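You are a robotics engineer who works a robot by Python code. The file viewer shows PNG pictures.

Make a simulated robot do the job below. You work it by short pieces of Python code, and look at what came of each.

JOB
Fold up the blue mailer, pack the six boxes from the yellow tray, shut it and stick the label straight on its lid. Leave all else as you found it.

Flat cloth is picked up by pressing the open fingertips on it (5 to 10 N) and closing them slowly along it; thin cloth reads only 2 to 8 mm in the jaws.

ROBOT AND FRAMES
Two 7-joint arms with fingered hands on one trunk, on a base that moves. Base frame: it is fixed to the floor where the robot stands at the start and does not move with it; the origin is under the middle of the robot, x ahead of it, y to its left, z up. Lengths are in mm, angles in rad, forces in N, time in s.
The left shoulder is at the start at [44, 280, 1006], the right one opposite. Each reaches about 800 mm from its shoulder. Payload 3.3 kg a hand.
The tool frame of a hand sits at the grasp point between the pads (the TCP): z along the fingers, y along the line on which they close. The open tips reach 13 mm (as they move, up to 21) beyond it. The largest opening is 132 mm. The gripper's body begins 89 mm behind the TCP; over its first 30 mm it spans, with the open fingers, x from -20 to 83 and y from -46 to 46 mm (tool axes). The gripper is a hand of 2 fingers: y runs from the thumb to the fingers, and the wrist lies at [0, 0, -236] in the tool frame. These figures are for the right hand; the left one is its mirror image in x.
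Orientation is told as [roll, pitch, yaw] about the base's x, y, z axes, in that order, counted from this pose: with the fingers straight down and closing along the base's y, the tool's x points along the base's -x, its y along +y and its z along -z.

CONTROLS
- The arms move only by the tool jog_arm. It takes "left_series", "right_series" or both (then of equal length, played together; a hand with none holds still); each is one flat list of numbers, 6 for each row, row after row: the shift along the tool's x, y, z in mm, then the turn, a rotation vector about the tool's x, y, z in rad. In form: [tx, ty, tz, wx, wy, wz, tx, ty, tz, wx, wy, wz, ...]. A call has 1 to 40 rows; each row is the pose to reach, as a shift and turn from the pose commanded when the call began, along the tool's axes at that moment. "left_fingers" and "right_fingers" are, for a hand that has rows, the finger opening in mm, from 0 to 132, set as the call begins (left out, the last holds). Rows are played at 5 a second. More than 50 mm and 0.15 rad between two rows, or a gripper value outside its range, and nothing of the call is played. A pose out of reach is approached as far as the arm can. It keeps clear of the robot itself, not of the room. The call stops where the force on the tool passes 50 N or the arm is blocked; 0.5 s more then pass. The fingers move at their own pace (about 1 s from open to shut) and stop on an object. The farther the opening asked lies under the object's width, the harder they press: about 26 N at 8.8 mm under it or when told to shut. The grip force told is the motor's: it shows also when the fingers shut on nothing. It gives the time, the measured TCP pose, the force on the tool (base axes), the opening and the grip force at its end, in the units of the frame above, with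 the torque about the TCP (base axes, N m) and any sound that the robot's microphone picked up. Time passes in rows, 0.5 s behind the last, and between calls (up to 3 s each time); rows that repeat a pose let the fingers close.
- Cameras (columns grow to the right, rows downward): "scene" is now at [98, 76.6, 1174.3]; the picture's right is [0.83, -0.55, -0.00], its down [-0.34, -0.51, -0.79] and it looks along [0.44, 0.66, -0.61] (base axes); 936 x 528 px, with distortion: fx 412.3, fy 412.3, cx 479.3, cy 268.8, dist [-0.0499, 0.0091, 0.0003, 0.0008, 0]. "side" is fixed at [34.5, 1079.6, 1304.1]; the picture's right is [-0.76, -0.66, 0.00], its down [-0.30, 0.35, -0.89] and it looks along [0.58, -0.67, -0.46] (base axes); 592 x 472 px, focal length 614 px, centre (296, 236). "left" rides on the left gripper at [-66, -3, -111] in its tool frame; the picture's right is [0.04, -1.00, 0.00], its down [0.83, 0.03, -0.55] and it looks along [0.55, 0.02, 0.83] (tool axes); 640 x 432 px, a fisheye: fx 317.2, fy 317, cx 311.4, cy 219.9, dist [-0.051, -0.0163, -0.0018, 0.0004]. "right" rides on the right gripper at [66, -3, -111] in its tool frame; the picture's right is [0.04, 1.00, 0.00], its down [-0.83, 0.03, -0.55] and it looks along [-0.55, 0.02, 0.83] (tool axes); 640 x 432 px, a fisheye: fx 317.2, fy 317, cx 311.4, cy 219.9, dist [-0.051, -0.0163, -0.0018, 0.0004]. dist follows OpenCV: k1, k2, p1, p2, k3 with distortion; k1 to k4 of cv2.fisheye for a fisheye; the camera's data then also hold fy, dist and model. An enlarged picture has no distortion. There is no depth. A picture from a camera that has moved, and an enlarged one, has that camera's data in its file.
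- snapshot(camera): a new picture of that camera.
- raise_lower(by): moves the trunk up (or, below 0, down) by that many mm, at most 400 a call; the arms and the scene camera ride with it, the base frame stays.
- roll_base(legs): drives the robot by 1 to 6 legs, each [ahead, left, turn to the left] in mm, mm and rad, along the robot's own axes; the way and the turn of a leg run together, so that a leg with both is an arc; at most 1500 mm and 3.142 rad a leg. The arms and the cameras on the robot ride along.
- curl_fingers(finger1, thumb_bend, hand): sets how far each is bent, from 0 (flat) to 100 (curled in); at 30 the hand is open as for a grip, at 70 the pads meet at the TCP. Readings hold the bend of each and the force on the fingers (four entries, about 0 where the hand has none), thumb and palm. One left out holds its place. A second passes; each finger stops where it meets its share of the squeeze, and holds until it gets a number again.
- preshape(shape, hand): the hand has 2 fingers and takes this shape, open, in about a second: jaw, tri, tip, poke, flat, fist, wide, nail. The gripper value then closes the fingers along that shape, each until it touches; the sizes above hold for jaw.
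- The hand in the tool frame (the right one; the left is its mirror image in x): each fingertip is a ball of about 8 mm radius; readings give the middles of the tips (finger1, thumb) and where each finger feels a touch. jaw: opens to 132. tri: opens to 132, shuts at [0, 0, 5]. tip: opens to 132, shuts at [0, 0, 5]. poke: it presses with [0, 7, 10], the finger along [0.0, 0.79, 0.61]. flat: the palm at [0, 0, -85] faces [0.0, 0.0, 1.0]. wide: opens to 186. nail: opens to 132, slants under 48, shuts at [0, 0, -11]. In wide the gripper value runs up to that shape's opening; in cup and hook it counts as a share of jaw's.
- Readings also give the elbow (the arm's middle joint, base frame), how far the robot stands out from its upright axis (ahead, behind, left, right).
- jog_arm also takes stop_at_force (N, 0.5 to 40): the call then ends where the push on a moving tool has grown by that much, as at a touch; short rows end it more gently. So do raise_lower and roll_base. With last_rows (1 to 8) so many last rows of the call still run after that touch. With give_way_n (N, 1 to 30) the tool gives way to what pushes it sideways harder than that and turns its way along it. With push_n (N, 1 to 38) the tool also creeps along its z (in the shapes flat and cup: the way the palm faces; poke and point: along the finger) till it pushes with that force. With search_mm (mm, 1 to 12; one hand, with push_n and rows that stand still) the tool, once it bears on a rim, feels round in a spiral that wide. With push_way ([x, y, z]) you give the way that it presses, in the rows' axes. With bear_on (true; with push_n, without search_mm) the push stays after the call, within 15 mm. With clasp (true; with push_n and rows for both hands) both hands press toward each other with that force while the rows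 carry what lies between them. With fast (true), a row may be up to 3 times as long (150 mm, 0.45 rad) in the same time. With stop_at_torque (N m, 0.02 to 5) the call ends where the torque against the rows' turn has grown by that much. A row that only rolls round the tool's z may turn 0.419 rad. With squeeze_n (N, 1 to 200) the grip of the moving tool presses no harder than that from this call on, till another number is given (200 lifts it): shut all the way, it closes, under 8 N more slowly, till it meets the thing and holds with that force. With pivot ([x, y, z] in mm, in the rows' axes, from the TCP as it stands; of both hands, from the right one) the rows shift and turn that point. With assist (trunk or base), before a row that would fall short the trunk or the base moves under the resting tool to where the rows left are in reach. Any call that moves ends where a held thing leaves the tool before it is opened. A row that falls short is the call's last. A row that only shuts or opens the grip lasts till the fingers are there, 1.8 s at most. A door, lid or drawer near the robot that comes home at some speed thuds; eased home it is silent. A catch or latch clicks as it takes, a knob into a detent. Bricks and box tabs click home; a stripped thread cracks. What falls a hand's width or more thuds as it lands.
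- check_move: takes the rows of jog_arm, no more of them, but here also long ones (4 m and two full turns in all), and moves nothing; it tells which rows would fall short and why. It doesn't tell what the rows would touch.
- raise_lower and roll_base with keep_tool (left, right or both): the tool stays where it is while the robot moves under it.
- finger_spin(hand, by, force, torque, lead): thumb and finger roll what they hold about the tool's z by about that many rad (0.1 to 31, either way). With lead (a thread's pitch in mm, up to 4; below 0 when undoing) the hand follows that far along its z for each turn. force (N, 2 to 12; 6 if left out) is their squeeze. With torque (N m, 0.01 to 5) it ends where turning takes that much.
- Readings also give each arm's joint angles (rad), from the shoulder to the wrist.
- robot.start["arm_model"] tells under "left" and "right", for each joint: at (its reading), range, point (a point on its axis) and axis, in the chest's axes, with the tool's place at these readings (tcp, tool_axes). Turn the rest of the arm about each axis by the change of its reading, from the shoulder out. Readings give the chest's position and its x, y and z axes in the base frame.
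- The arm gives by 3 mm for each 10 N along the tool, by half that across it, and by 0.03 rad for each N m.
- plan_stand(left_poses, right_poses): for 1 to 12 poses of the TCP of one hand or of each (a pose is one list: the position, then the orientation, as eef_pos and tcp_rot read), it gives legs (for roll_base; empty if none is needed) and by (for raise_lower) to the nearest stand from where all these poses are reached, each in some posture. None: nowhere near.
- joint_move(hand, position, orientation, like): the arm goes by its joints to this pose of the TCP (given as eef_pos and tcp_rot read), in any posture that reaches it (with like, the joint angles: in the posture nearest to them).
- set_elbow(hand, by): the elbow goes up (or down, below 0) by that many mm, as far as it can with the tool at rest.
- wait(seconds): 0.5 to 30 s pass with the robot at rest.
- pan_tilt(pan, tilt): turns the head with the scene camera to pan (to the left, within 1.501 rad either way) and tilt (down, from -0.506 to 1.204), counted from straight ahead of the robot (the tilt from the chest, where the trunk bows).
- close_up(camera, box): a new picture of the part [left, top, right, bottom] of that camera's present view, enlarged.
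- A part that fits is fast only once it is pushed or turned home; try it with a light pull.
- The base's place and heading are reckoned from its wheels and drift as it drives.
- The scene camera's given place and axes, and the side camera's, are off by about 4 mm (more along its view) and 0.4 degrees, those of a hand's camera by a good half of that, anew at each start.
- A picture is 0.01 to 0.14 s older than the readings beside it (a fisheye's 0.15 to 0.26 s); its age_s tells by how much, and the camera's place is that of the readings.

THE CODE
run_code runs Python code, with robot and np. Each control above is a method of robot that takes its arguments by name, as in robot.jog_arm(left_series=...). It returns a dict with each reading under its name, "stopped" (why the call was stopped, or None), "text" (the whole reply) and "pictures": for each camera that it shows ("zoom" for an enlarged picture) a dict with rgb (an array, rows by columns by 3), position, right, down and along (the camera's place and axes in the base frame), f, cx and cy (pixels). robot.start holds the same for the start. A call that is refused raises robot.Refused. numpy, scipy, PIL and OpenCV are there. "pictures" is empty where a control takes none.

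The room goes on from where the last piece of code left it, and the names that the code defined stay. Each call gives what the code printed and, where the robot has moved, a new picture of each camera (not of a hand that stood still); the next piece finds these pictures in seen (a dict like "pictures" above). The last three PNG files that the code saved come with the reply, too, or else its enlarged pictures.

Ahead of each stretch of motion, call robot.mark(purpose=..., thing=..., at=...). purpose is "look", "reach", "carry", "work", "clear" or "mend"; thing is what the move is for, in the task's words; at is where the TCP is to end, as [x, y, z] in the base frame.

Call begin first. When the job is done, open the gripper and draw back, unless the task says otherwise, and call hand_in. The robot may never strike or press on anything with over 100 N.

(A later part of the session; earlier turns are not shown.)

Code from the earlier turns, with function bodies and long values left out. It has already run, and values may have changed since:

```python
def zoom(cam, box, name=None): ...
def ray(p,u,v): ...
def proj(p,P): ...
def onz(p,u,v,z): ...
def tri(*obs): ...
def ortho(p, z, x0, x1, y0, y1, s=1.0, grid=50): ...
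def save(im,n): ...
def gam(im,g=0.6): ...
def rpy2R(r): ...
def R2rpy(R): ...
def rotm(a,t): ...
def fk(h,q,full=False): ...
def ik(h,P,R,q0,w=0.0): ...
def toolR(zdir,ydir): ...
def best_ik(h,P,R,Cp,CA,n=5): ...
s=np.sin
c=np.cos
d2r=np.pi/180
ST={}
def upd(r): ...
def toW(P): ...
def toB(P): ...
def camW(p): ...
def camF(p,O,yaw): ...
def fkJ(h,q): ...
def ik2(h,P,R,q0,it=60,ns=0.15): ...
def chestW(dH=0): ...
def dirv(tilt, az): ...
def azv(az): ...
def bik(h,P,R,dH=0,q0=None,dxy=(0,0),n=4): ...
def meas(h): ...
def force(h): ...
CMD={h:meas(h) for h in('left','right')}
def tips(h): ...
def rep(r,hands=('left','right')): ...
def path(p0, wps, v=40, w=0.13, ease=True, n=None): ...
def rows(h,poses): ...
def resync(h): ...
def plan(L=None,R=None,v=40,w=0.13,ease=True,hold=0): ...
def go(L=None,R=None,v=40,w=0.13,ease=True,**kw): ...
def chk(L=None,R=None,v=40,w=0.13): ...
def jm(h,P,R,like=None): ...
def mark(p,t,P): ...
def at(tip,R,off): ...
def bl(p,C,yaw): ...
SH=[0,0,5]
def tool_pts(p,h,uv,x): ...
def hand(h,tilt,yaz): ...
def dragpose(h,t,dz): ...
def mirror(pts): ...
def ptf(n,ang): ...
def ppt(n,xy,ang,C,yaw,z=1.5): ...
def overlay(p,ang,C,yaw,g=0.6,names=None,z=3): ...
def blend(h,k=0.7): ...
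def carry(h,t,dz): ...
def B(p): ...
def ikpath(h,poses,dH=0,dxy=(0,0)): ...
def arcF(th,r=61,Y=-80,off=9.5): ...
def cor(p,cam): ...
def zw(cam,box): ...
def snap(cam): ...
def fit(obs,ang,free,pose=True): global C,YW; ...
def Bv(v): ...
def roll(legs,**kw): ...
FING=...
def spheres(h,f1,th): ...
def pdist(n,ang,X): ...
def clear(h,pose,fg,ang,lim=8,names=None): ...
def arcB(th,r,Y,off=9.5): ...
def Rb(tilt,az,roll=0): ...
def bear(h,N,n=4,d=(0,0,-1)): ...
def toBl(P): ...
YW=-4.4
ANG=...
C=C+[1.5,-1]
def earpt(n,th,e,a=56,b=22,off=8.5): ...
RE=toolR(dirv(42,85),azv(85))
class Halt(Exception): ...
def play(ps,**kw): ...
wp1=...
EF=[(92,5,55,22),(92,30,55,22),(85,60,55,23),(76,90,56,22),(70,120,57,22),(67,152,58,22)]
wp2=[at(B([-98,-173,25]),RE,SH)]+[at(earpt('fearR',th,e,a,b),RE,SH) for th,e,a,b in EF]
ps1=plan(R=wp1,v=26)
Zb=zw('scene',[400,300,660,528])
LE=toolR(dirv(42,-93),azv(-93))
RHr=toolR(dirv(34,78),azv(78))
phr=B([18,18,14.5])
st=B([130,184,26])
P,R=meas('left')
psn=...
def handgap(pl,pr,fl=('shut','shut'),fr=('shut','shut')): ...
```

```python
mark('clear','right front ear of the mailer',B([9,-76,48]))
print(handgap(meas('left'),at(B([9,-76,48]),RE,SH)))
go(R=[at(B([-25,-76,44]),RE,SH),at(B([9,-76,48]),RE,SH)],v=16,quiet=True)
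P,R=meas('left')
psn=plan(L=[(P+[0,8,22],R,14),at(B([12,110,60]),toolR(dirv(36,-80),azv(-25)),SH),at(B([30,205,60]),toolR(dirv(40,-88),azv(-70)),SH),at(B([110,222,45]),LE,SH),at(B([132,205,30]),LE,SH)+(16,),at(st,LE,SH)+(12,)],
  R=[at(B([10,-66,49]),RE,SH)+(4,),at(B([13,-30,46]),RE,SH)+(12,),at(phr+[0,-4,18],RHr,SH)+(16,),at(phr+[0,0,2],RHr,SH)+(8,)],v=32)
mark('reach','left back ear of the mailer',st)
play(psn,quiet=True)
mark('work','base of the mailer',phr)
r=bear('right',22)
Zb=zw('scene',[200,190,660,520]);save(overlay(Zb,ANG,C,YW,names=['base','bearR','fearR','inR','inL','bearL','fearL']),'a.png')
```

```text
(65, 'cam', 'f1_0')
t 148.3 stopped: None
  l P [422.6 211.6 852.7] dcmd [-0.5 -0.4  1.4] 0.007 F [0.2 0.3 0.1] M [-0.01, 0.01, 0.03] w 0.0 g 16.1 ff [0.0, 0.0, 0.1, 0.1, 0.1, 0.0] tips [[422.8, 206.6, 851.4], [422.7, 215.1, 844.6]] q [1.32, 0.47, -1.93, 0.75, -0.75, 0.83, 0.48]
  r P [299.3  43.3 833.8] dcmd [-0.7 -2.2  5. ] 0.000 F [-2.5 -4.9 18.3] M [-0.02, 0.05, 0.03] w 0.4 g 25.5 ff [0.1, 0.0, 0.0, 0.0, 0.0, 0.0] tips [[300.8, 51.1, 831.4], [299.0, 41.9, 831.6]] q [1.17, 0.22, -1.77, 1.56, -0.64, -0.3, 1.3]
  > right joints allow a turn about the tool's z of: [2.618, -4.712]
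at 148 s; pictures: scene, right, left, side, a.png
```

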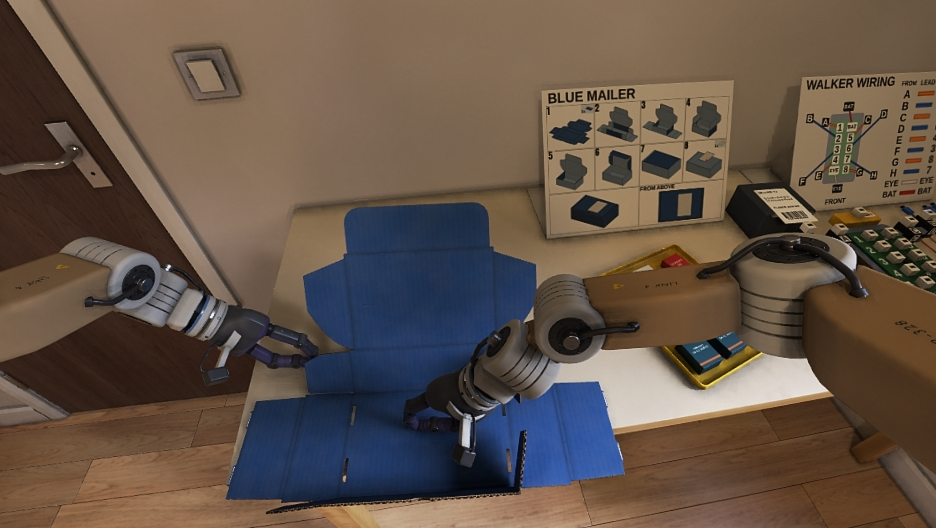

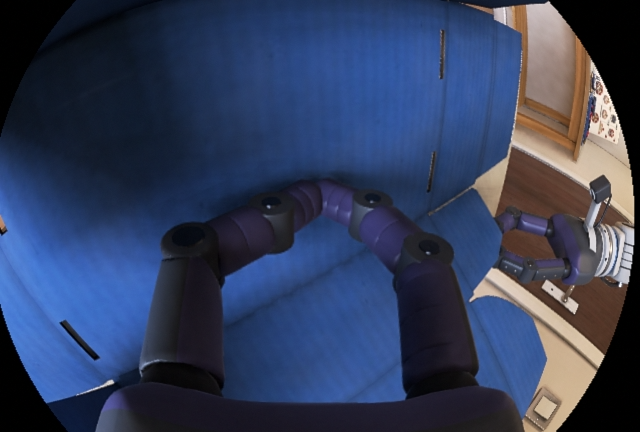

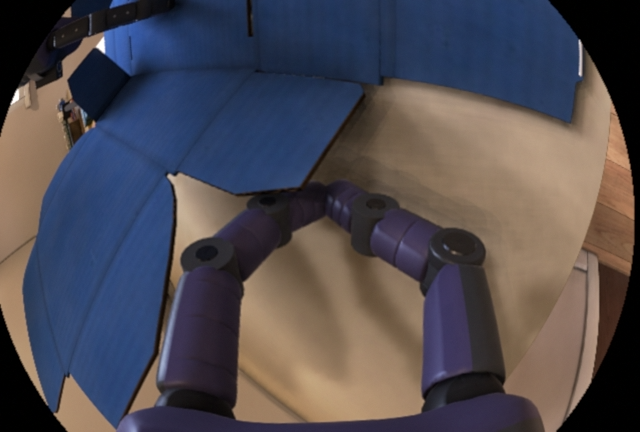

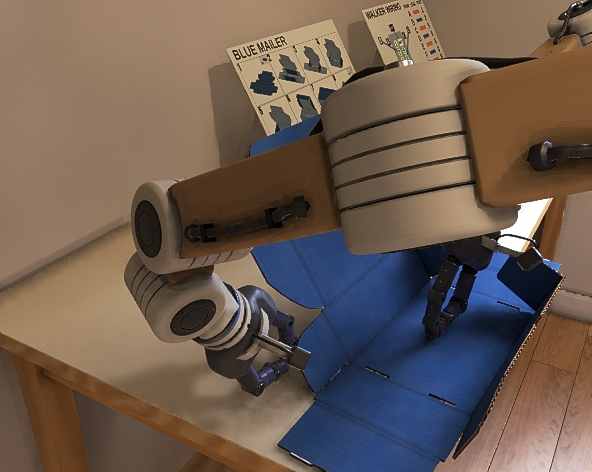

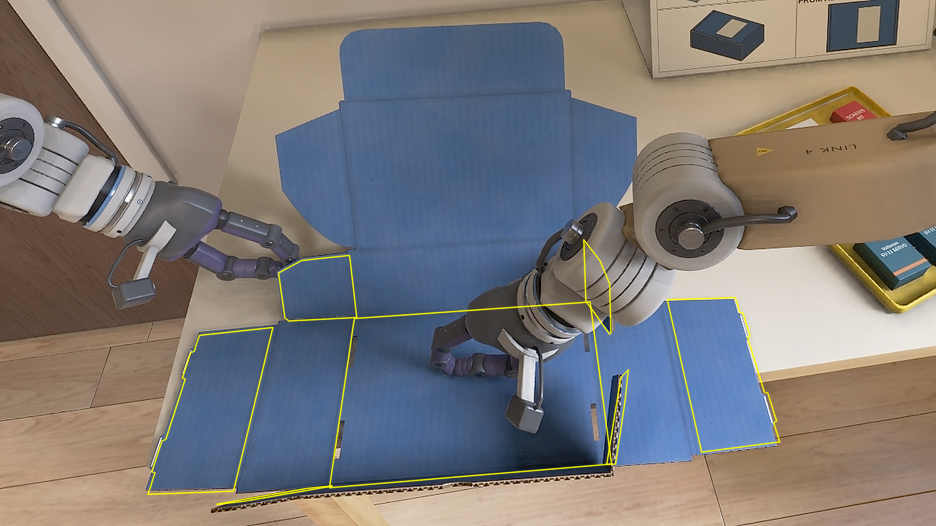

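```python
ANG.update(back=54,front=69,fearR=78)
EB=[(88,5,55,22),(85,30,55,22),(74,60,55,22),(62,90,56,20),(54,120,57,20),(51,150,58,20)]
wp=[at(B([105,174,25]),LE,SH)]+[at(earpt('bearL',th,e,a,b),LE,SH) for th,e,a,b in EB]
EF=[(92,5,55,22),(92,30,55,22),(84,60,55,23),(73,90,56,22),(67,120,57,22),(64,152,58,22)]
wp1=[at(earpt('bearL',54,120,58,20),LE,SH),at(B([18,135,48]),LE,SH),at(B([0,185,45]),LE,SH),at(B([-50,212,38]),LE,SH),at(B([-110,210,30]),LE,SH),at(B([-124,192,26]),LE,SH)+(14,),at(B([-118,175,25]),LE,SH)+(12,)]
wp2=[at(B([-100,173,25]),LE,SH)]+[at(earpt('fearL',th,e,a,b),LE,SH) for th,e,a,b in EF]
print([handgap(p,meas('right')) for p in (wp[-1],wp[-2],wp2[-1],wp2[-2])])
print(robot.check_move(left_series=rows('left',wp+[p[:2] for p in wp1]+wp2))['text'])
mark('work','left back ear of the mailer',wp[-1][0])
r=go(L=wp,v=12,hold=1)
Zb=zw('scene',[230,280,490,500]);save(gam(Zb['rgb']),'a.png')
```

```text
[(49, 'f1_2', 'f1_1'), (63, 'f1_2', 'f1_0'), (70, 'f1_2', 'f1_1'), (76, 'f1_2', 'f1_1')]
every row is in reach
left fingertips at the last pose, as now bent (base frame): [[241.0, 533.0, 860.0], [240.0, 541.0, 853.0]]
t 153.2 stopped: None
  l P [347.1 104.3 864.4] dcmd [ 0.6  2.  -1.1] 0.007 F [-0.   0.3 -0.5] M [0.0, 0.0, 0.01] w 0.0 g 16.1 ff [0.0, 0.0, 0.1, 0.0, 0.0, 0.0] tips [[347.3, 99.2, 863.1], [347.1, 107.7, 856.2]] q [1.21, 0.6, -1.64, 1.41, -0.76, 0.3, 0.74]
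  r P [300.5  42.9 832. ] dcmd [ 0.6 -2.7  3.2] 0.001 F [-4.3 -7.8 22.7] M [0.01, 0.01, 0.0] w 0.4 g 23.1 ff [0.1, 0.0, 0.0, 0.0, 0.0, 0.0] tips [[302.6, 51.7, 831.0], [300.4, 42.0, 831.4]] q [1.17, 0.22, -1.77, 1.55, -0.63, -0.3, 1.29]
  > left joints allow a turn about the tool's z of: [4.189, -2.618]
at 153 s; pictures: scene, left, side, a.png
```

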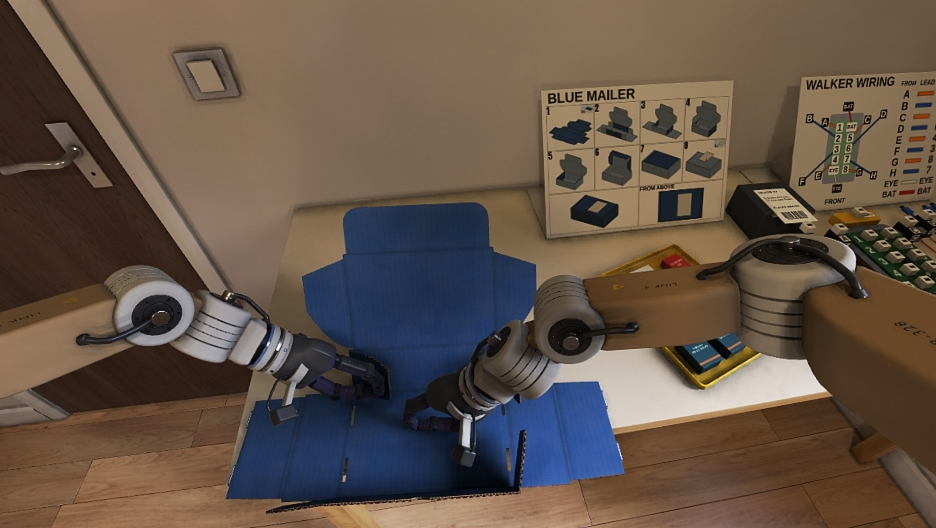

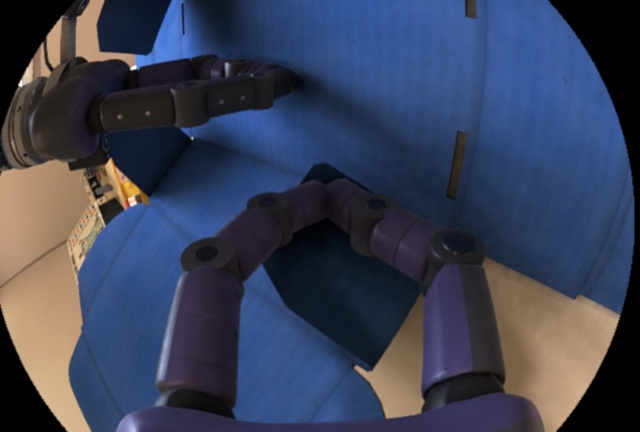

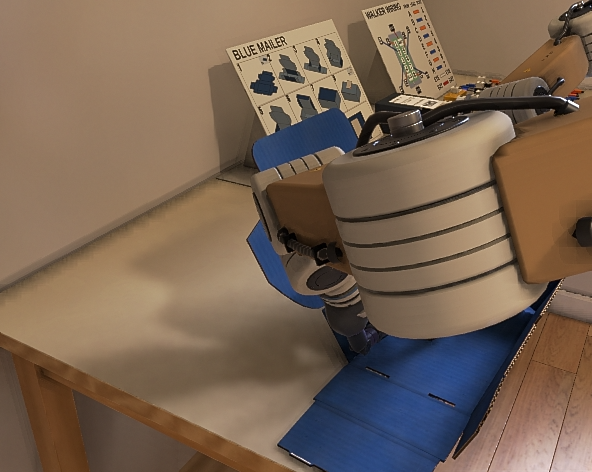

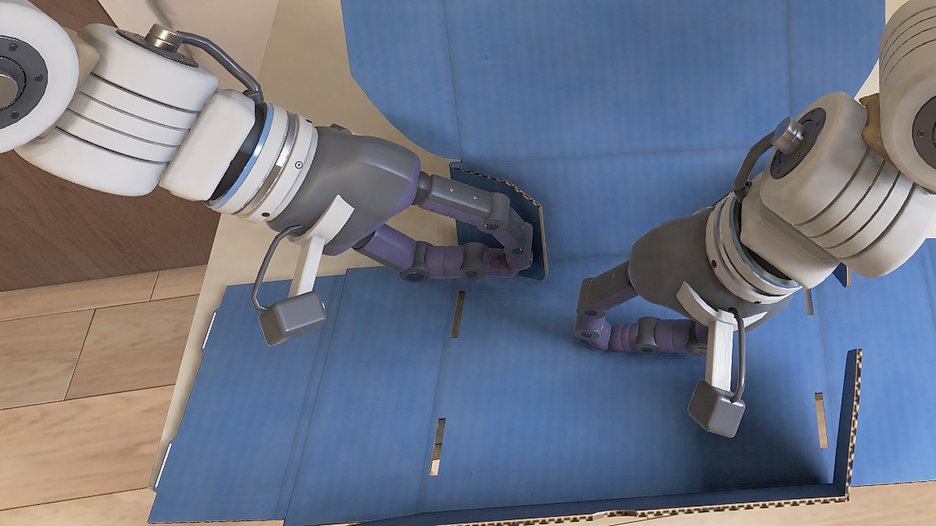

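```python
mark('reach','left front ear of the mailer',wp1[-1][0])
go(L=wp1,v=26,quiet=True)
mark('work','left front ear of the mailer',wp2[-1][0])
r=go(L=wp2,v=12,hold=1)
Zb=zw('scene',[230,310,490,528]);save(gam(Zb['rgb']),'a.png')
```

```text
t 160.7 stopped: None
  l P [232.1 108.1 862. ] dcmd [-0.1 -0.8  0.2] 0.007 F [ 1.   0.7 -0.1] M [0.01, -0.01, 0.04] w 0.0 g 16.1 ff [0.0, 0.0, 0.1, 0.0, 0.1, 0.1] tips [[231.4, 102.6, 860.1], [232.1, 111.5, 853.8]] q [1.09, 0.84, -1.68, 1.95, -0.64, -0.01, 0.83]
  r P [300.7  43.3 831.3] dcmd [-1.1 -2.5  5.3] 0.007 F [-1.5 -5.5 21.8] M [0.1, -0.05, 0.0] w 0.4 g 4.7 ff [0.0, 0.0, 0.0, 0.0, 22.9, 0.1] tips [[302.9, 54.9, 830.5], [300.7, 44.2, 830.2]] q [1.16, 0.22, -1.77, 1.54, -0.63, -0.3, 1.29]
  > right_touch: [-, [-0.2, -1.1, 7.4]]
  > left joints allow a turn about the tool's z of: [4.014, -2.269]
at 161 s; pictures: scene, left, side, a.png
```

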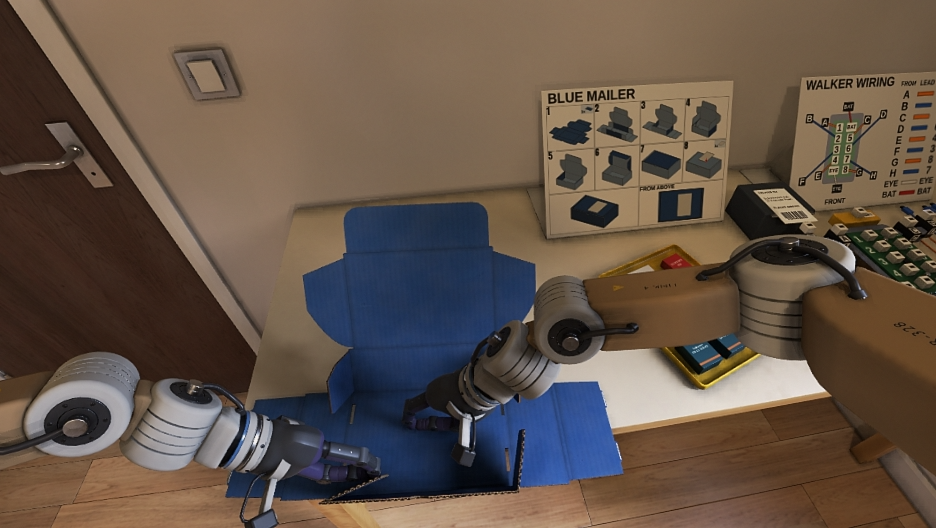

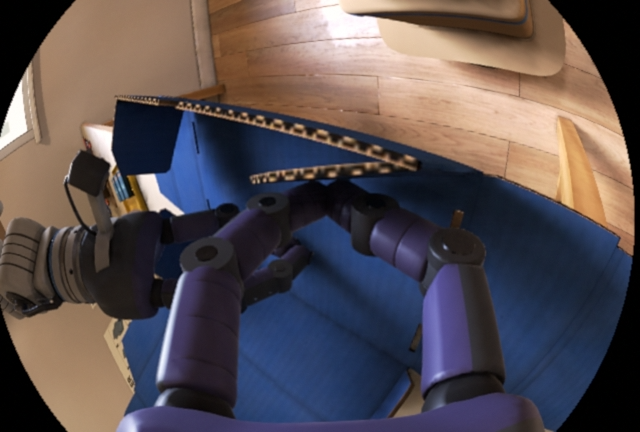

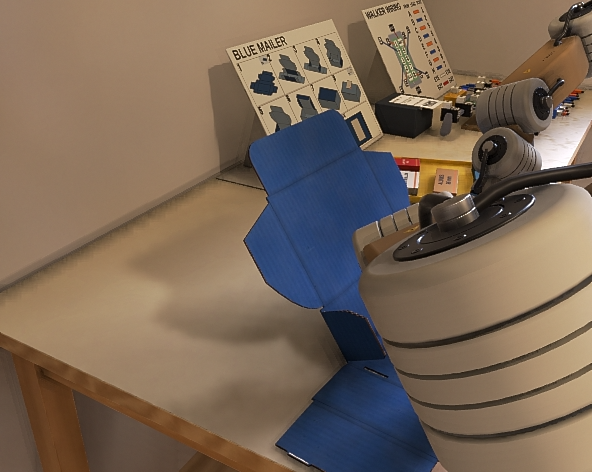

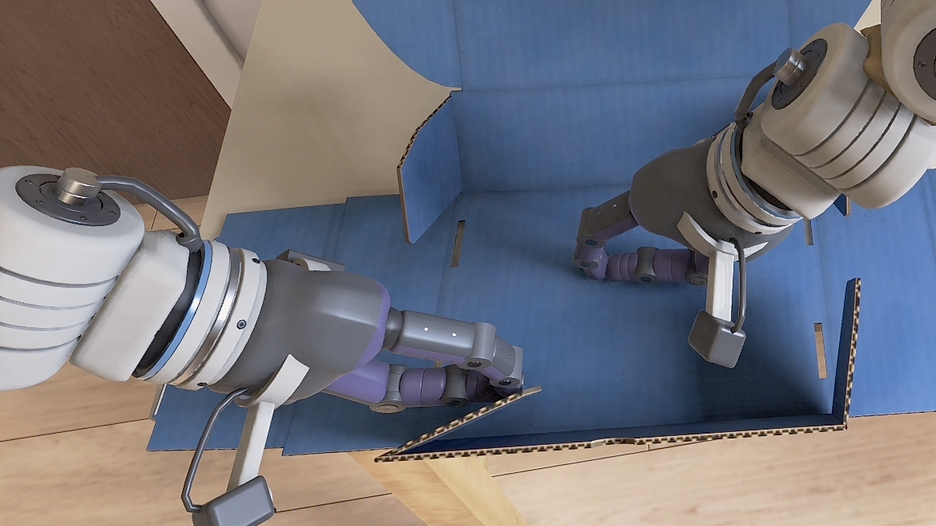

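```python
ANG.update(bearL=77,fearL=77)
def arcS(sg,psi,r,X,off=9.5):
    return B([X,sg*(120.3+r*c(psi*d2r)+off*s(psi*d2r)),1.5+r*s(psi*d2r)-off*c(psi*d2r)])
LS=toolR(dirv(50,-88),azv(-88));TH60=np.array([0,-38,5.])
wpa=[at(B([-25,76,44]),LE,SH)+(16,),at(B([6,80,48]),LE,SH)+(16,),at(B([5,150,50]),LE,SH),at(B([0,205,52]),LE,SH)]
wpb=[at(B([-40,300,25]),LS,TH60),at(B([-61,298,-12]),LS,TH60)+(16,),at(B([-61,282,-17]),LS,TH60)+(10,),at(B([-61,259,-14]),LS,TH60)+(10,)]
wpc=[at(arcS(1,psi,r_,X),LS,TH60) for psi,r_,X in[(4,137,-61),(12,137,-58),(25,136,-50),(45,136,-42),(65,136,-36),(85,136,-30),(101,136,-28)]]
ikpath('left',[p[:2] for p in wpa+wpb+wpc])
for psi,p in zip([4,12,25,45,65,85,101],wpc): print(psi,clear('left',p,('half','half'),{**ANG,'outL':psi},4),handgap(p,meas('right'),('half','half')))
Lc=snap('left');Zb=zw('scene',[200,310,500,528]);save(overlay(Zb,ANG,C,YW,names=['inL','outL','bearL']),'a.png')
```

```text
[262. 112. 869.] [1.13, 0.81, -1.65, 1.83, -0.68, 0.09, 0.82] e 0.0 m 0.68 elb [ 161.  468. 1170.] wr [ 270.  270. 1044.]
   [293. 114. 873.] [1.18, 0.76, -1.66, 1.71, -0.7, 0.17, 0.81] e 0.0 m 0.76 elb [ 174.  456. 1176.] wr [ 301.  272. 1048.]
   [297. 184. 875.] [1.21, 0.91, -1.69, 1.66, -0.73, 0.32, 0.68] e 0.0 m 0.74 elb [ 149.  488. 1192.] wr [ 305.  342. 1050.]
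   [296. 239. 877.] [1.24, 1.0, -1.72, 1.6, -0.76, 0.45, 0.56] e 0.0 m 0.70 elb [ 131.  507. 1204.] wr [ 304.  397. 1052.]
   [263. 312. 878.] [1.1, 1.22, -1.69, 1.52, -0.69, 0.69, 0.4] e 0.0 m 0.78 elb [  74.  539. 1207.] wr [ 257.  493. 1030.]
   [242. 312. 841.] [0.96, 1.19, -1.66, 1.49, -0.61, 0.68, 0.35] e 0.0 m 0.85 elb [  69.  537. 1189.] wr [235. 493. 993.]
   [241. 296. 836.] [0.91, 1.18, -1.61, 1.52, -0.6, 0.62, 0.37] e 0.0 m 0.86 elb [  70.  534. 1183.] wr [234. 477. 988.]
   [239. 273. 839.] [0.88, 1.17, -1.57, 1.6, -0.59, 0.55, 0.42] e 0.0 m 0.87 elb [  69.  533. 1179.] wr [233. 454. 991.]
   [239. 272. 855.] [0.9, 1.2, -1.54, 1.65, -0.62, 0.53, 0.44] e 0.0 m 0.85 elb [  65.  538. 1187.] wr [ 233.  453. 1007.]
   [242. 270. 874.] [0.93, 1.23, -1.52, 1.71, -0.65, 0.52, 0.48] e 0.0 m 0.81 elb [  62.  541. 1196.] wr [ 236.  451. 1026.]
   [249. 261. 904.] [1.0, 1.26, -1.5, 1.79, -0.7, 0.51, 0.55] e 0.0 m 0.73 elb [  61.  544. 1207.] wr [ 243.  442. 1056.]
   [256. 236. 944.] [1.1, 1.27, -1.47, 1.92, -0.74, 0.46, 0.69] e 0.0 m 0.60 elb [  65.  546. 1219.] wr [ 249.  417. 1096.]
   [259. 199. 974.] [1.18, 1.23, -1.46, 2.03, -0.75, 0.38, 0.86] e 0.0 m 0.48 elb [  79.  541. 1223.] wr [ 253.  380. 1126.]
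   [262. 154. 989.] [1.24, 1.13, -1.47, 2.1, -0.73, 0.27, 1.0] e 0.0 m 0.41 elb [ 105.  527. 1221.] wr [ 256.  335. 1141.]
   [261. 116. 990.] [1.26, 1.02, -1.5, 2.13, -0.71, 0.17, 1.09] e 0.0 m 0.39 elb [ 130.  510. 1215.] wr [ 255.  297. 1142.]
4 {'th_1/inL': (0, 'o'), 'th_2/inL': (-4, 'o')} (190, 'f1_2', 'f1_0')
12 {'th_1/inL': (3, 'o'), 'th_2/inL': (-4, 'o')} (187, 'f1_2', 'f1_0')
25 {'th_2/inL': (-5, 'o')} (180, 'f1_2', 'f1_0')
45 {'th_2/inL': (-5, 'o')} (168, 'f1_2', 'f1_0')
65 {'th_2/inL': (-4, 'o')} (151, 'f1_2', 'f1_0')
85 {'th_2/inL': (-3, 'o')} (119, 'f1_2', 'body')
101 {'th_2/inL': (-2, 'o')} (88, 'f1_2', 'body')
at 161 s; pictures: a.png
```

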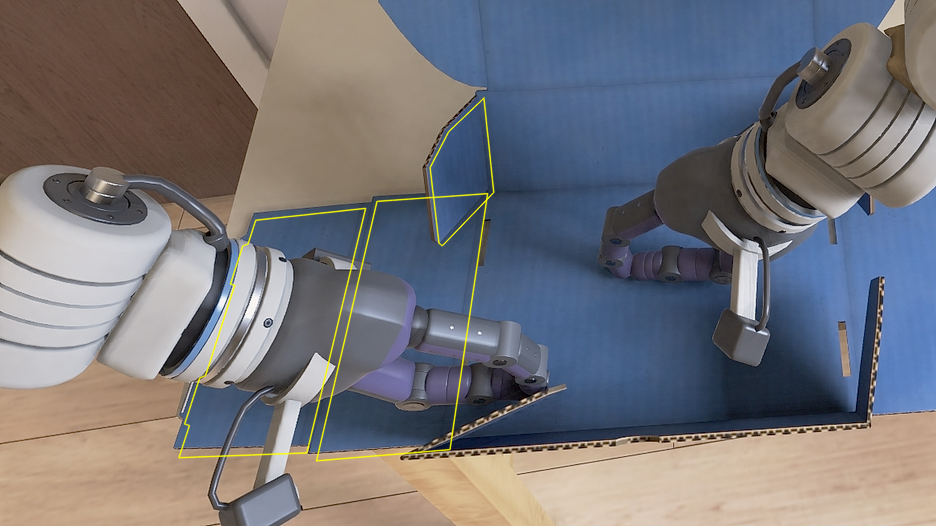

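```python
C=np.array([283.5,33.5]);YW=-4.5
wpa=[at(B([-25,76,44]),LE,SH)+(18,),at(B([5,80,48]),LE,SH)+(18,),at(B([4,150,52]),LE,SH),at(B([0,195,60]),LE,SH)]
wpb=[at(B([-25,262,34]),LS,TH60),at(B([-50,300,20]),LS,TH60)+(18,),at(B([-63,300,-12]),LS,TH60)+(14,),at(B([-63,283,-17]),LS,TH60)+(10,),at(B([-63,259,-14]),LS,TH60)+(10,)]
mark('reach','left side flap of the mailer',wpb[-1][0])
go(L=wpa,v=28,quiet=True)
r=go(L=wpb,v=24,lf=60)
print(ST['left_fingertips'])
```

```text
t 166.3 stopped: None
  l P [242.1 276.4 838.5] dcmd [ 0.3  0.3 -0.8] 0.003 F [-0.3 -0.1  0.4] M [0.02, -0.0, -0.03] w 59.8 g 0.1 ff [0.0, 0.1, 0.1, 0.1, 0.4, 0.0] tips [[242.6, 247.7, 864.4], [241.3, 297.3, 806.2]] q [0.97, 1.17, -1.69, 1.6, -0.54, 0.56, 0.45]
  r P [300.7  43.4 831.4] dcmd [-0.7 -2.7  5.9] 0.000 F [-2.3 -7.2 21.9] M [0.07, 0.02, 0.01] w 0.4 g 4.9 ff [0.0, 0.1, 0.0, 0.0, 23.1, 0.0] tips [[302.9, 55.0, 830.6], [300.7, 44.3, 830.3]] q [1.17, 0.22, -1.77, 1.54, -0.63, -0.3, 1.29]
  > left_touch: [-, [-1.0, -34.8, -15.4]]
  > right_touch: [-, [0.7, 0.6, 6.8]]
  > left joints allow a turn about the tool's z of: [3.665, -2.618]
[[-0.5, 38.3, 5.3], [0.1, -38.2, 4.8]]
at 166 s; pictures: scene, left, side
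```

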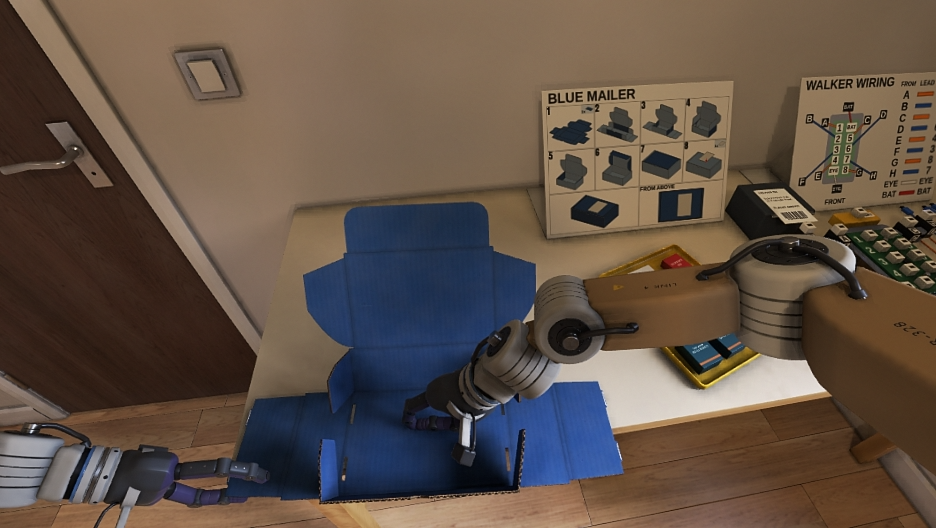

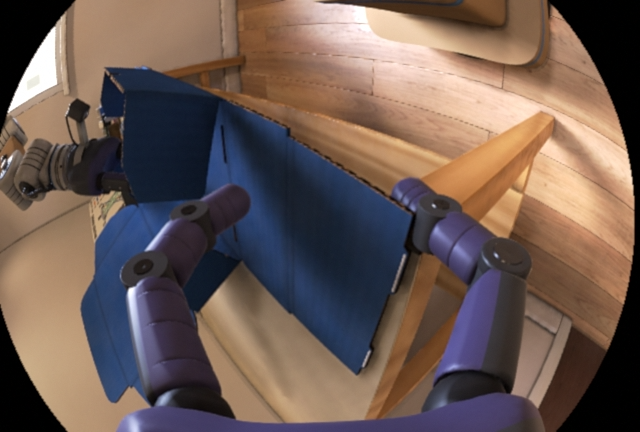

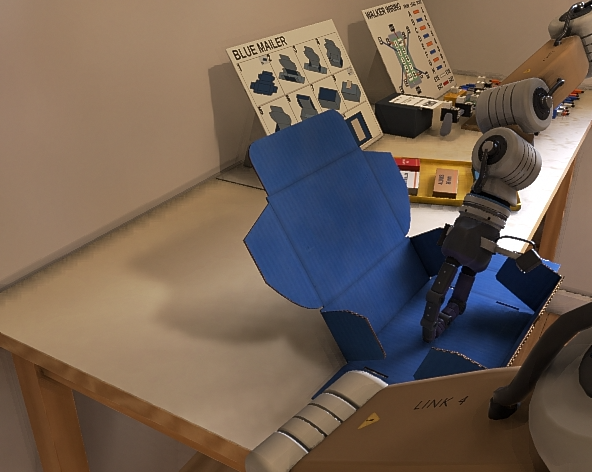

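```python
wpc=[at(arcS(1,psi,r_,X),LS,TH60)+(v_,) for psi,r_,X,v_ in[(4,137,-63,8),(12,136,-59,10),(25,135,-50,14),(45,135,-42,18),(65,135,-36,18),(85,135,-30,16),(101,135,-28,12)]]
mark('work','left side flap of the mailer',wpc[-1][0])
r=go(L=wpc,v=16,hold=2)
Zb=zw('scene',[230,300,560,528]);save(gam(Zb['rgb']),'a.png')
```

```text
t 170.8 stopped: None
  l P [264.6 120.5 989.9] dcmd [0.2 1.8 0.7] 0.005 F [-0.6  1.1 -0.8] M [0.03, 0.0, 0.0] w 60.5 g 0.0 ff [0.0, 0.1, 0.0, 0.0, 1.0, 0.0] tips [[265.1, 91.8, 1015.8], [263.9, 141.3, 957.6]] q [1.29, 1.02, -1.53, 2.12, -0.7, 0.18, 1.09]
  r P [300.8  43.6 831.3] dcmd [-0.7 -2.7  5.9] 0.000 F [-1.4 -5.7 21.9] M [0.08, -0.0, 0.01] w 0.4 g 5.7 ff [0.1, 0.1, 0.1, 0.0, 22.8, 0.1] tips [[302.9, 55.2, 830.5], [300.8, 44.5, 830.2]] q [1.17, 0.22, -1.77, 1.54, -0.63, -0.3, 1.29]
  > left_touch: [-, [-1.1, -36.3, 11.8]]
  > right_touch: [-, [-0.1, -0.4, 7.6]]
  > left joints allow a turn about the tool's z of: [4.014, -1.92]
at 171 s; pictures: scene, left, side, a.png
```

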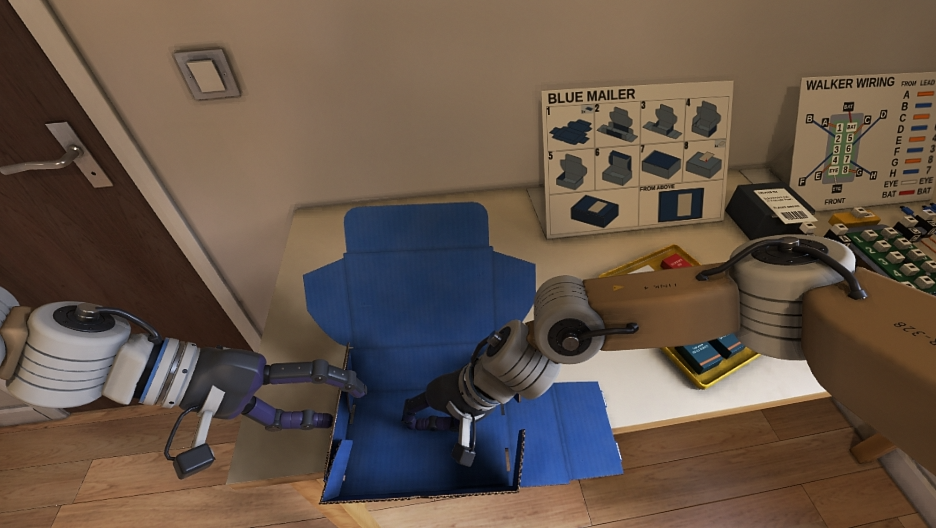

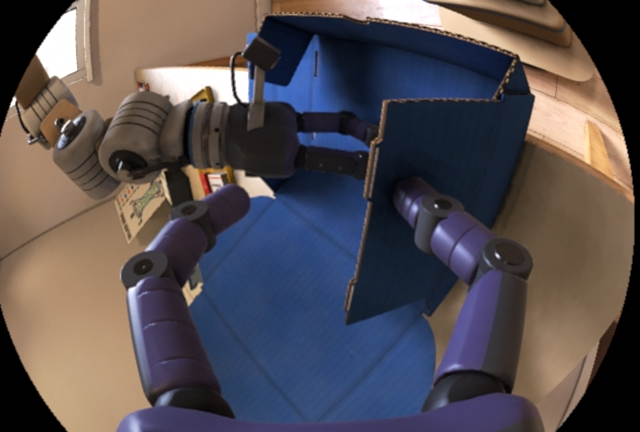

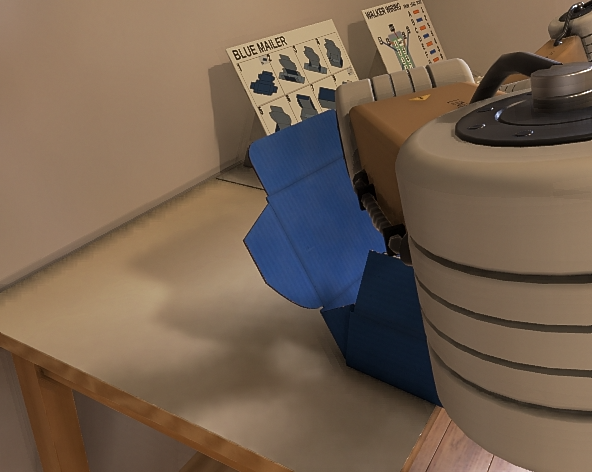

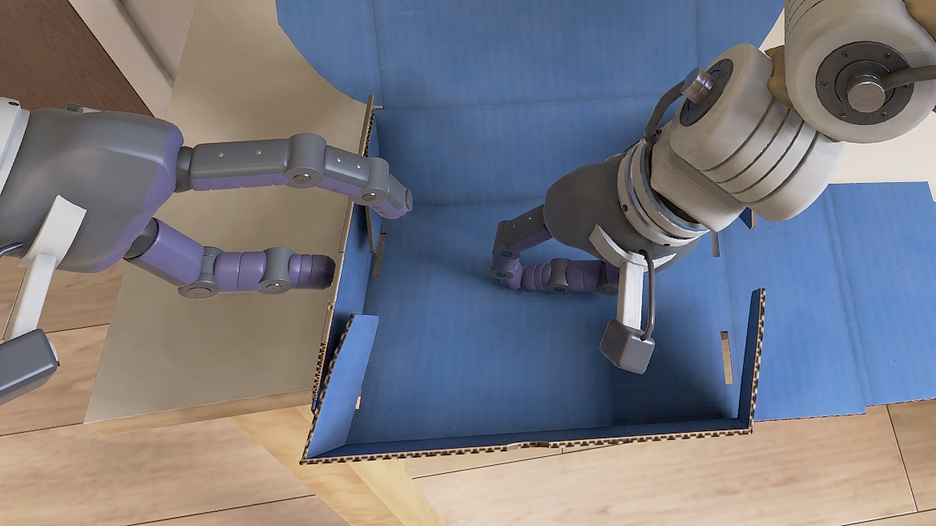

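```python
Lc=snap('left')
for nm,uv in [('shut',[(205,253),(265,202),(372,203),(455,241)]),('60',[(143,267),(188,211),(437,205),(506,253)]),('73',[(136,273),(177,213),(458,206),(517,256)]),('open',[(135,270),(148,218),(497,203),(513,257)]),('wide',[(100,287),(95,240),(560,228),(545,270)])]:
    q=tool_pts(Lc,'left',uv,-10.5);print(nm,q[:,1:].round(1).tolist(),'sym PIP',((q[0,1]-q[3,1])/2).round(1),((q[0,2]+q[3,2])/2).round(1),'DIP',((q[1,1]-q[2,1])/2).round(1),((q[1,2]+q[2,2])/2).round(1))
Zb=zw('scene',[440,280,660,520]);save(gam(Zb['rgb']),'a.png')
```

```text
shut [[30.0, -41.5], [14.9, -12.7], [-23.5, -15.9], [-46.6, -40.0]] sym PIP 38.3 -40.7 DIP 19.2 -14.3
60 [[49.7, -48.4], [44.2, -16.7], [-47.8, -18.4], [-62.9, -47.8]] sym PIP 56.3 -48.1 DIP 46.0 -17.5
73 [[51.1, -51.3], [48.6, -17.7], [-56.2, -19.4], [-66.6, -49.8]] sym PIP 58.9 -50.5 DIP 52.4 -18.6
open [[52.2, -50.0], [60.8, -20.4], [-75.7, -17.8], [-64.7, -50.0]] sym PIP 58.4 -50.0 DIP 68.3 -19.1
wide [[62.7, -58.6], [81.0, -34.4], [-99.9, -37.1], [-74.7, -57.9]] sym PIP 68.7 -58.3 DIP 90.4 -35.7
at 171 s; pictures: a.png
```

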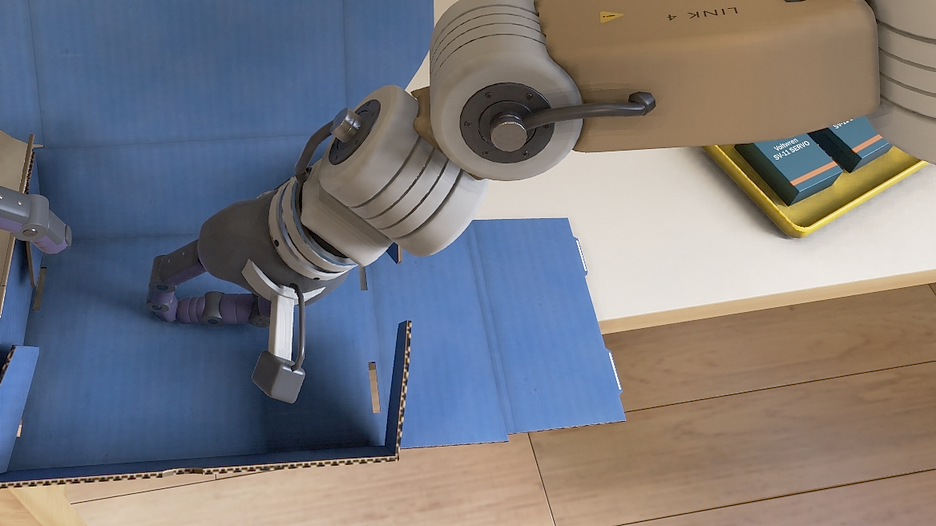

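```python
FING.update({'open':[(35,-95),(58.4,-50),(68.3,-19),(74.5,5)],'wide':[(35,-95),(68.7,-58),(90.4,-35.7),(102.5,-13.4)],'60':[(35,-95),(56.3,-48),(46,-17.5),(38.2,5)],'shut':[(35,-95),(38,-42),(19,-15),(5,4.4)]})
def fing(w):
    ws=[0,60,132,186];A=np.array([FING[k] for k in('shut','60','open','wide')],float)
    return [tuple(np.interp(w,ws,A[:,i,j]) for j in range(2)) for i in range(4)]
LV=toolR(dirv(2,-95),azv(-94.5))
pl=B([12,42,12])
P,R=CMD['left']
w1=[at(B([-25,112,165]),toolR(dirv(46,-90),azv(-90)),TH60),at(B([-10,125,190]),toolR(dirv(36,-92),azv(-92)),TH60)]
RC=toolR(dirv(62,90+YW),azv(YW))
PR,RR_=meas('right')
wR=[(PR+[0,-6,25],RR_,16),at(B([10,-50,95]),RHr,SH),at(B([6,-150,125]),toolR(dirv(45,82),azv(45)),SH),at(B([4,-190,85]),RC,SH)]
wL=[at(B([0,95,175]),toolR(dirv(24,-93),azv(-93)),SH),at(B([10,52,110]),toolR(dirv(8,-95),azv(-94)),SH),at(pl+[0,0,25],LV,SH),at(pl+[0,0,1],LV,SH)+(10,)]
mark('reach','base of the mailer',pl)
go(L=w1,v=20,quiet=True)
ANG.update(outL=52)
psn=plan(L=wL,R=wR,v=30)
print(len(psn['left']),robot.check_move(**{h+'_series':rows(h,p) for h,p in psn.items()})['text'])
for i in range(0,len(psn['right']),2): print(i,handgap(psn['left'][i],psn['right'][i],('60','60')),clear('right',psn['right'][i],('shut','shut'),ANG,6),clear('left',psn['left'][i],('60','60'),ANG,6))
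```

```text
19 every row is in reach
left fingertips at the last pose, as now bent (base frame): [[313.0, 476.0, 835.0], [306.0, 553.0, 832.0]]
right fingertips at the last pose, as now bent (base frame): [[334.0, 284.0, 905.0], [324.0, 278.0, 908.0]]
0 (114, 'f1_2', 'body') {'f1_2/base': (-3, 'i'), 'th_1/base': (-2, 'i'), 'th_2/base': (-8, 'i'), 'th_2/table': -5} {}
2 (85, 'f1_2', 'body') {} {}
4 (70, 'f1_2', 'f1_0') {} {}
6 (78, 'f1_1', 'f1_0') {} {}
8 (93, 'f1_0', 'f1_1') {} {}
10 (112, 'f1_0', 'f1_2') {} {}
12 (129, 'f1_0', 'f1_2') {} {}
14 (147, 'f1_0', 'f1_2') {} {}
16 (158, 'f1_0', 'f1_2') {} {'f1_2/base': (6, 'i'), 'th_2/base': (3, 'i'), 'th_2/table': 6}
18 (160, 'f1_0', 'f1_2') {} {'f1_2/base': (3, 'i'), 'th_2/base': (1, 'i'), 'th_2/table': 4}
at 172 s; pictures: scene, left, side
```

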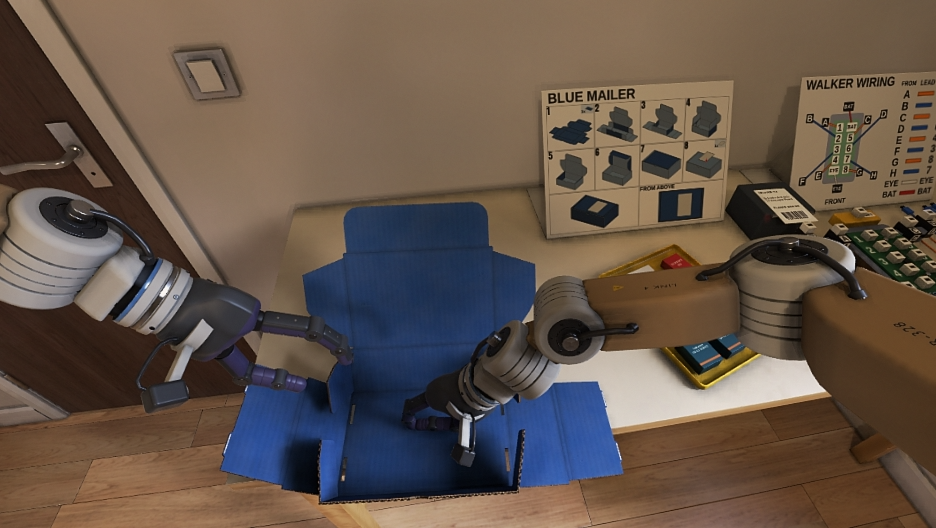

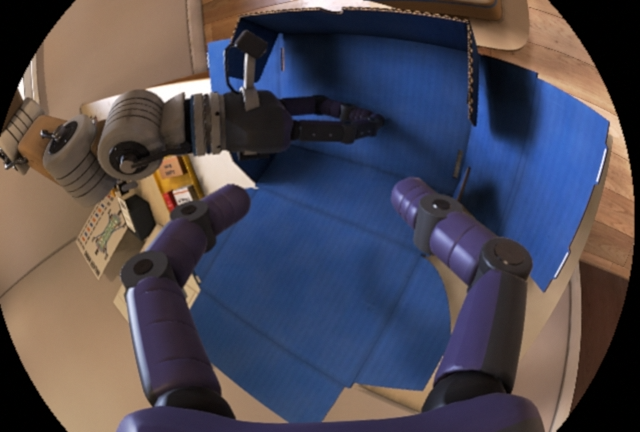

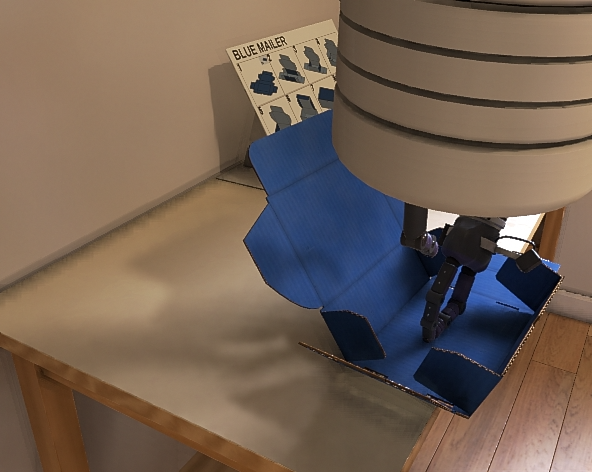

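```python
play(psn,quiet=True)
mark('work','base of the mailer',pl)
r=bear('left',14,n=3)
mark('reach','long walls of the mailer',B([4,-112,20]))
r=upd(robot.preshape(shape='wide',hand='right'));resync('right');print(ST['right_fingertips'])
Rc=snap('right');Zb=zw('scene',[200,190,660,520])
ANG.update(outL=44)
save(overlay(Rc,ANG,C,YW,names=['base','front','back','bearR','fearR','outR']),'a.png');save(overlay(Zb,ANG,C,YW),'b.png')
```

```text
t 178.0 stopped: None
  l P [298.5  75.7 836.7] dcmd [-0.3  0.1  4.2] 0.000 F [-2.1  0.6 14.1] M [0.59, -0.03, 0.07] w 59.6 g 0.1 ff [0.4, 0.0, 0.1, 0.0, 14.4, 0.0] tips [[295.1, 37.5, 832.2], [301.5, 113.9, 832.1]] q [1.43, 0.03, -1.93, 1.42, -1.17, -0.09, 1.32]
  r P [ 270.6 -162.3  907.2] dcmd [-0.9 -0.7 -0.3] 0.006 F [-0.2 -0.1 -1.1] M [-0.01, 0.01, 0.0] w 0.4 g 26.1 ff [0.1, 0.1, 0.1, 0.0, 0.0, 0.0] tips [[277.7, -156.8, 904.5], [268.6, -160.9, 906.3]] q [0.87, 1.07, -1.49, 1.8, -0.42, 0.42, 2.26]
  > left_touch: [[1.9, 39.3, 14.3], [1.2, -42.1, 12.9]]
  > left joints allow a turn about the tool's z of: [4.712, -1.92]
[[-0.2, 98.3, -8.9], [-0.8, -94.9, -9.1]]
at 179 s; pictures: scene, right, left, side, a.png, b.png
```

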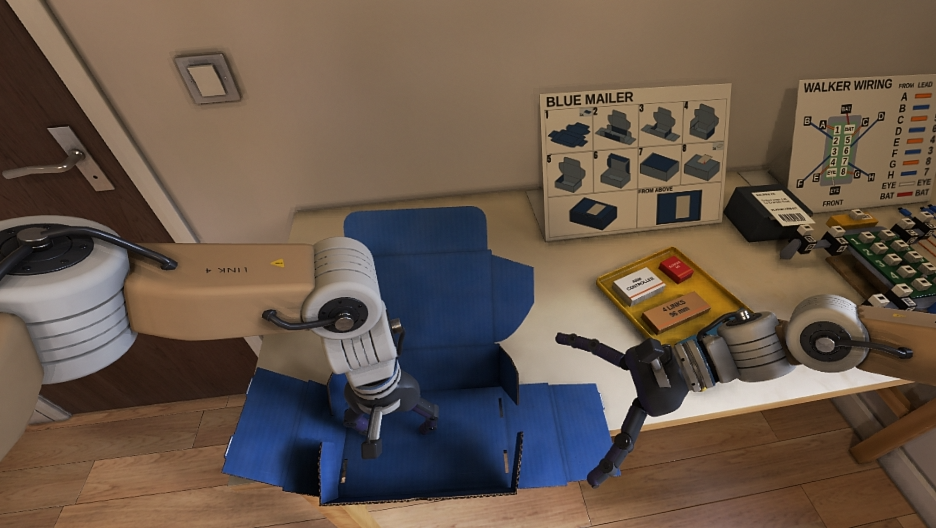

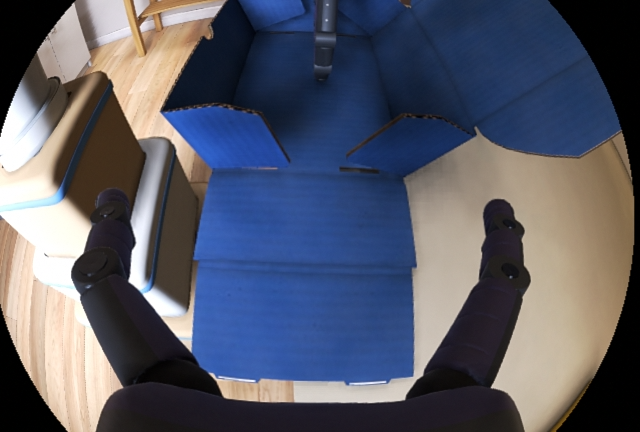

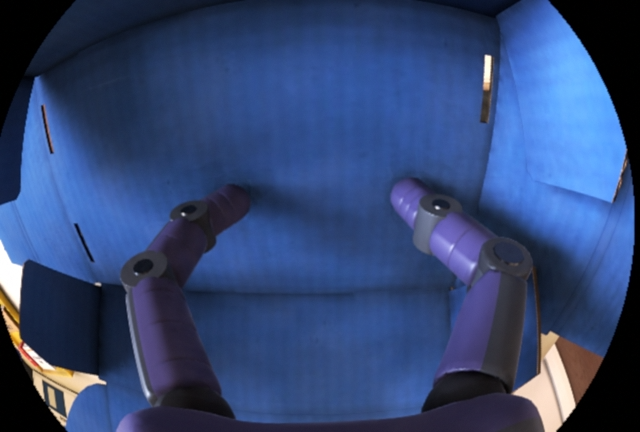

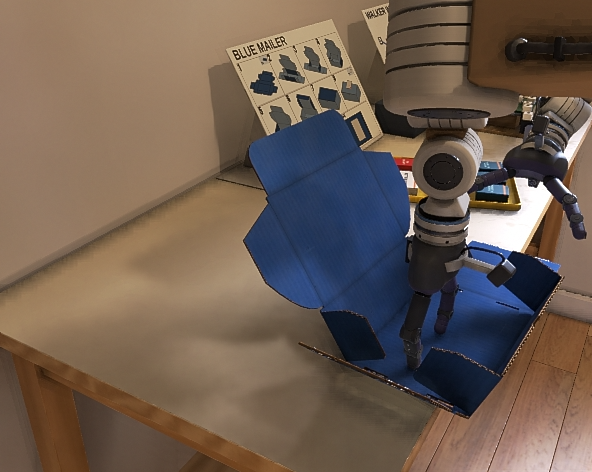

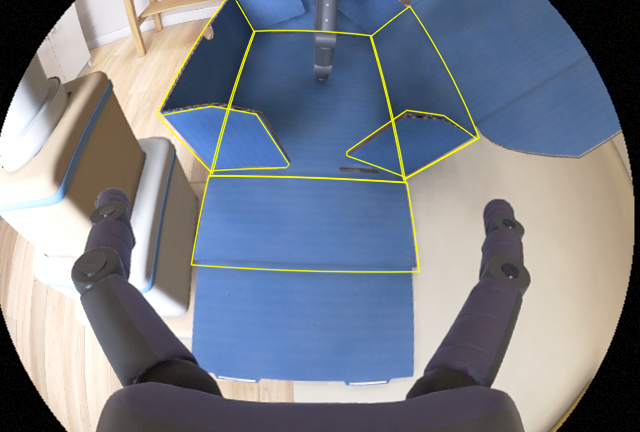

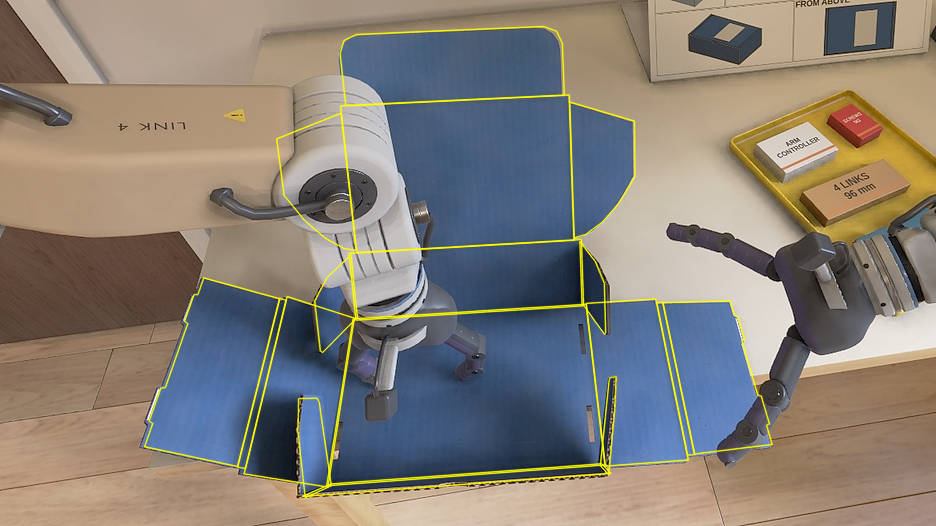

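```python
WD=np.array([0,0,-13.4])
wp=[at(B([4,-160,30]),RC,WD),at(B([4,-130,20]),RC,WD)+(12,),at(B([4,-111,19]),RC,WD)+(8,)]
mark('reach','long walls of the mailer',wp[-1][0])
r=go(R=wp,v=22)
```

```text
t 181.7 stopped: None
  l P [297.2  75.4 838.2] dcmd [-1.6 -0.2  5.7] 0.004 F [-1.6 -1.4 15.2] M [0.67, -0.04, 0.05] w 60.2 g 0.0 ff [0.0, 0.1, 0.1, 0.0, 15.7, 0.1] tips [[293.8, 37.1, 833.6], [299.9, 114.3, 832.5]] q [1.43, 0.03, -1.93, 1.42, -1.17, -0.09, 1.32]
  r P [278.9 -65.  834.4] dcmd [-0.8  0.7  0.7] 0.008 F [ 0.  -2.1 -1.4] M [0.04, 0.06, -0.21] w 185.9 g 0.0 ff [2.0, 0.1, 0.1, 0.1, 0.0, 0.0] tips [[380.9, -84.7, 839.4], [177.1, -69.4, 842.3]] q [0.75, 0.7, -1.5, 1.53, -0.35, 0.31, 2.19]
  > left_touch: [-, [0.6, -43.2, 14.0]]
  > right_touch: [[4.3, 92.7, -19.0], -]
  > right joints allow a turn about the tool's z of: [1.396, -5.585]
at 182 s; pictures: scene, right, side
```

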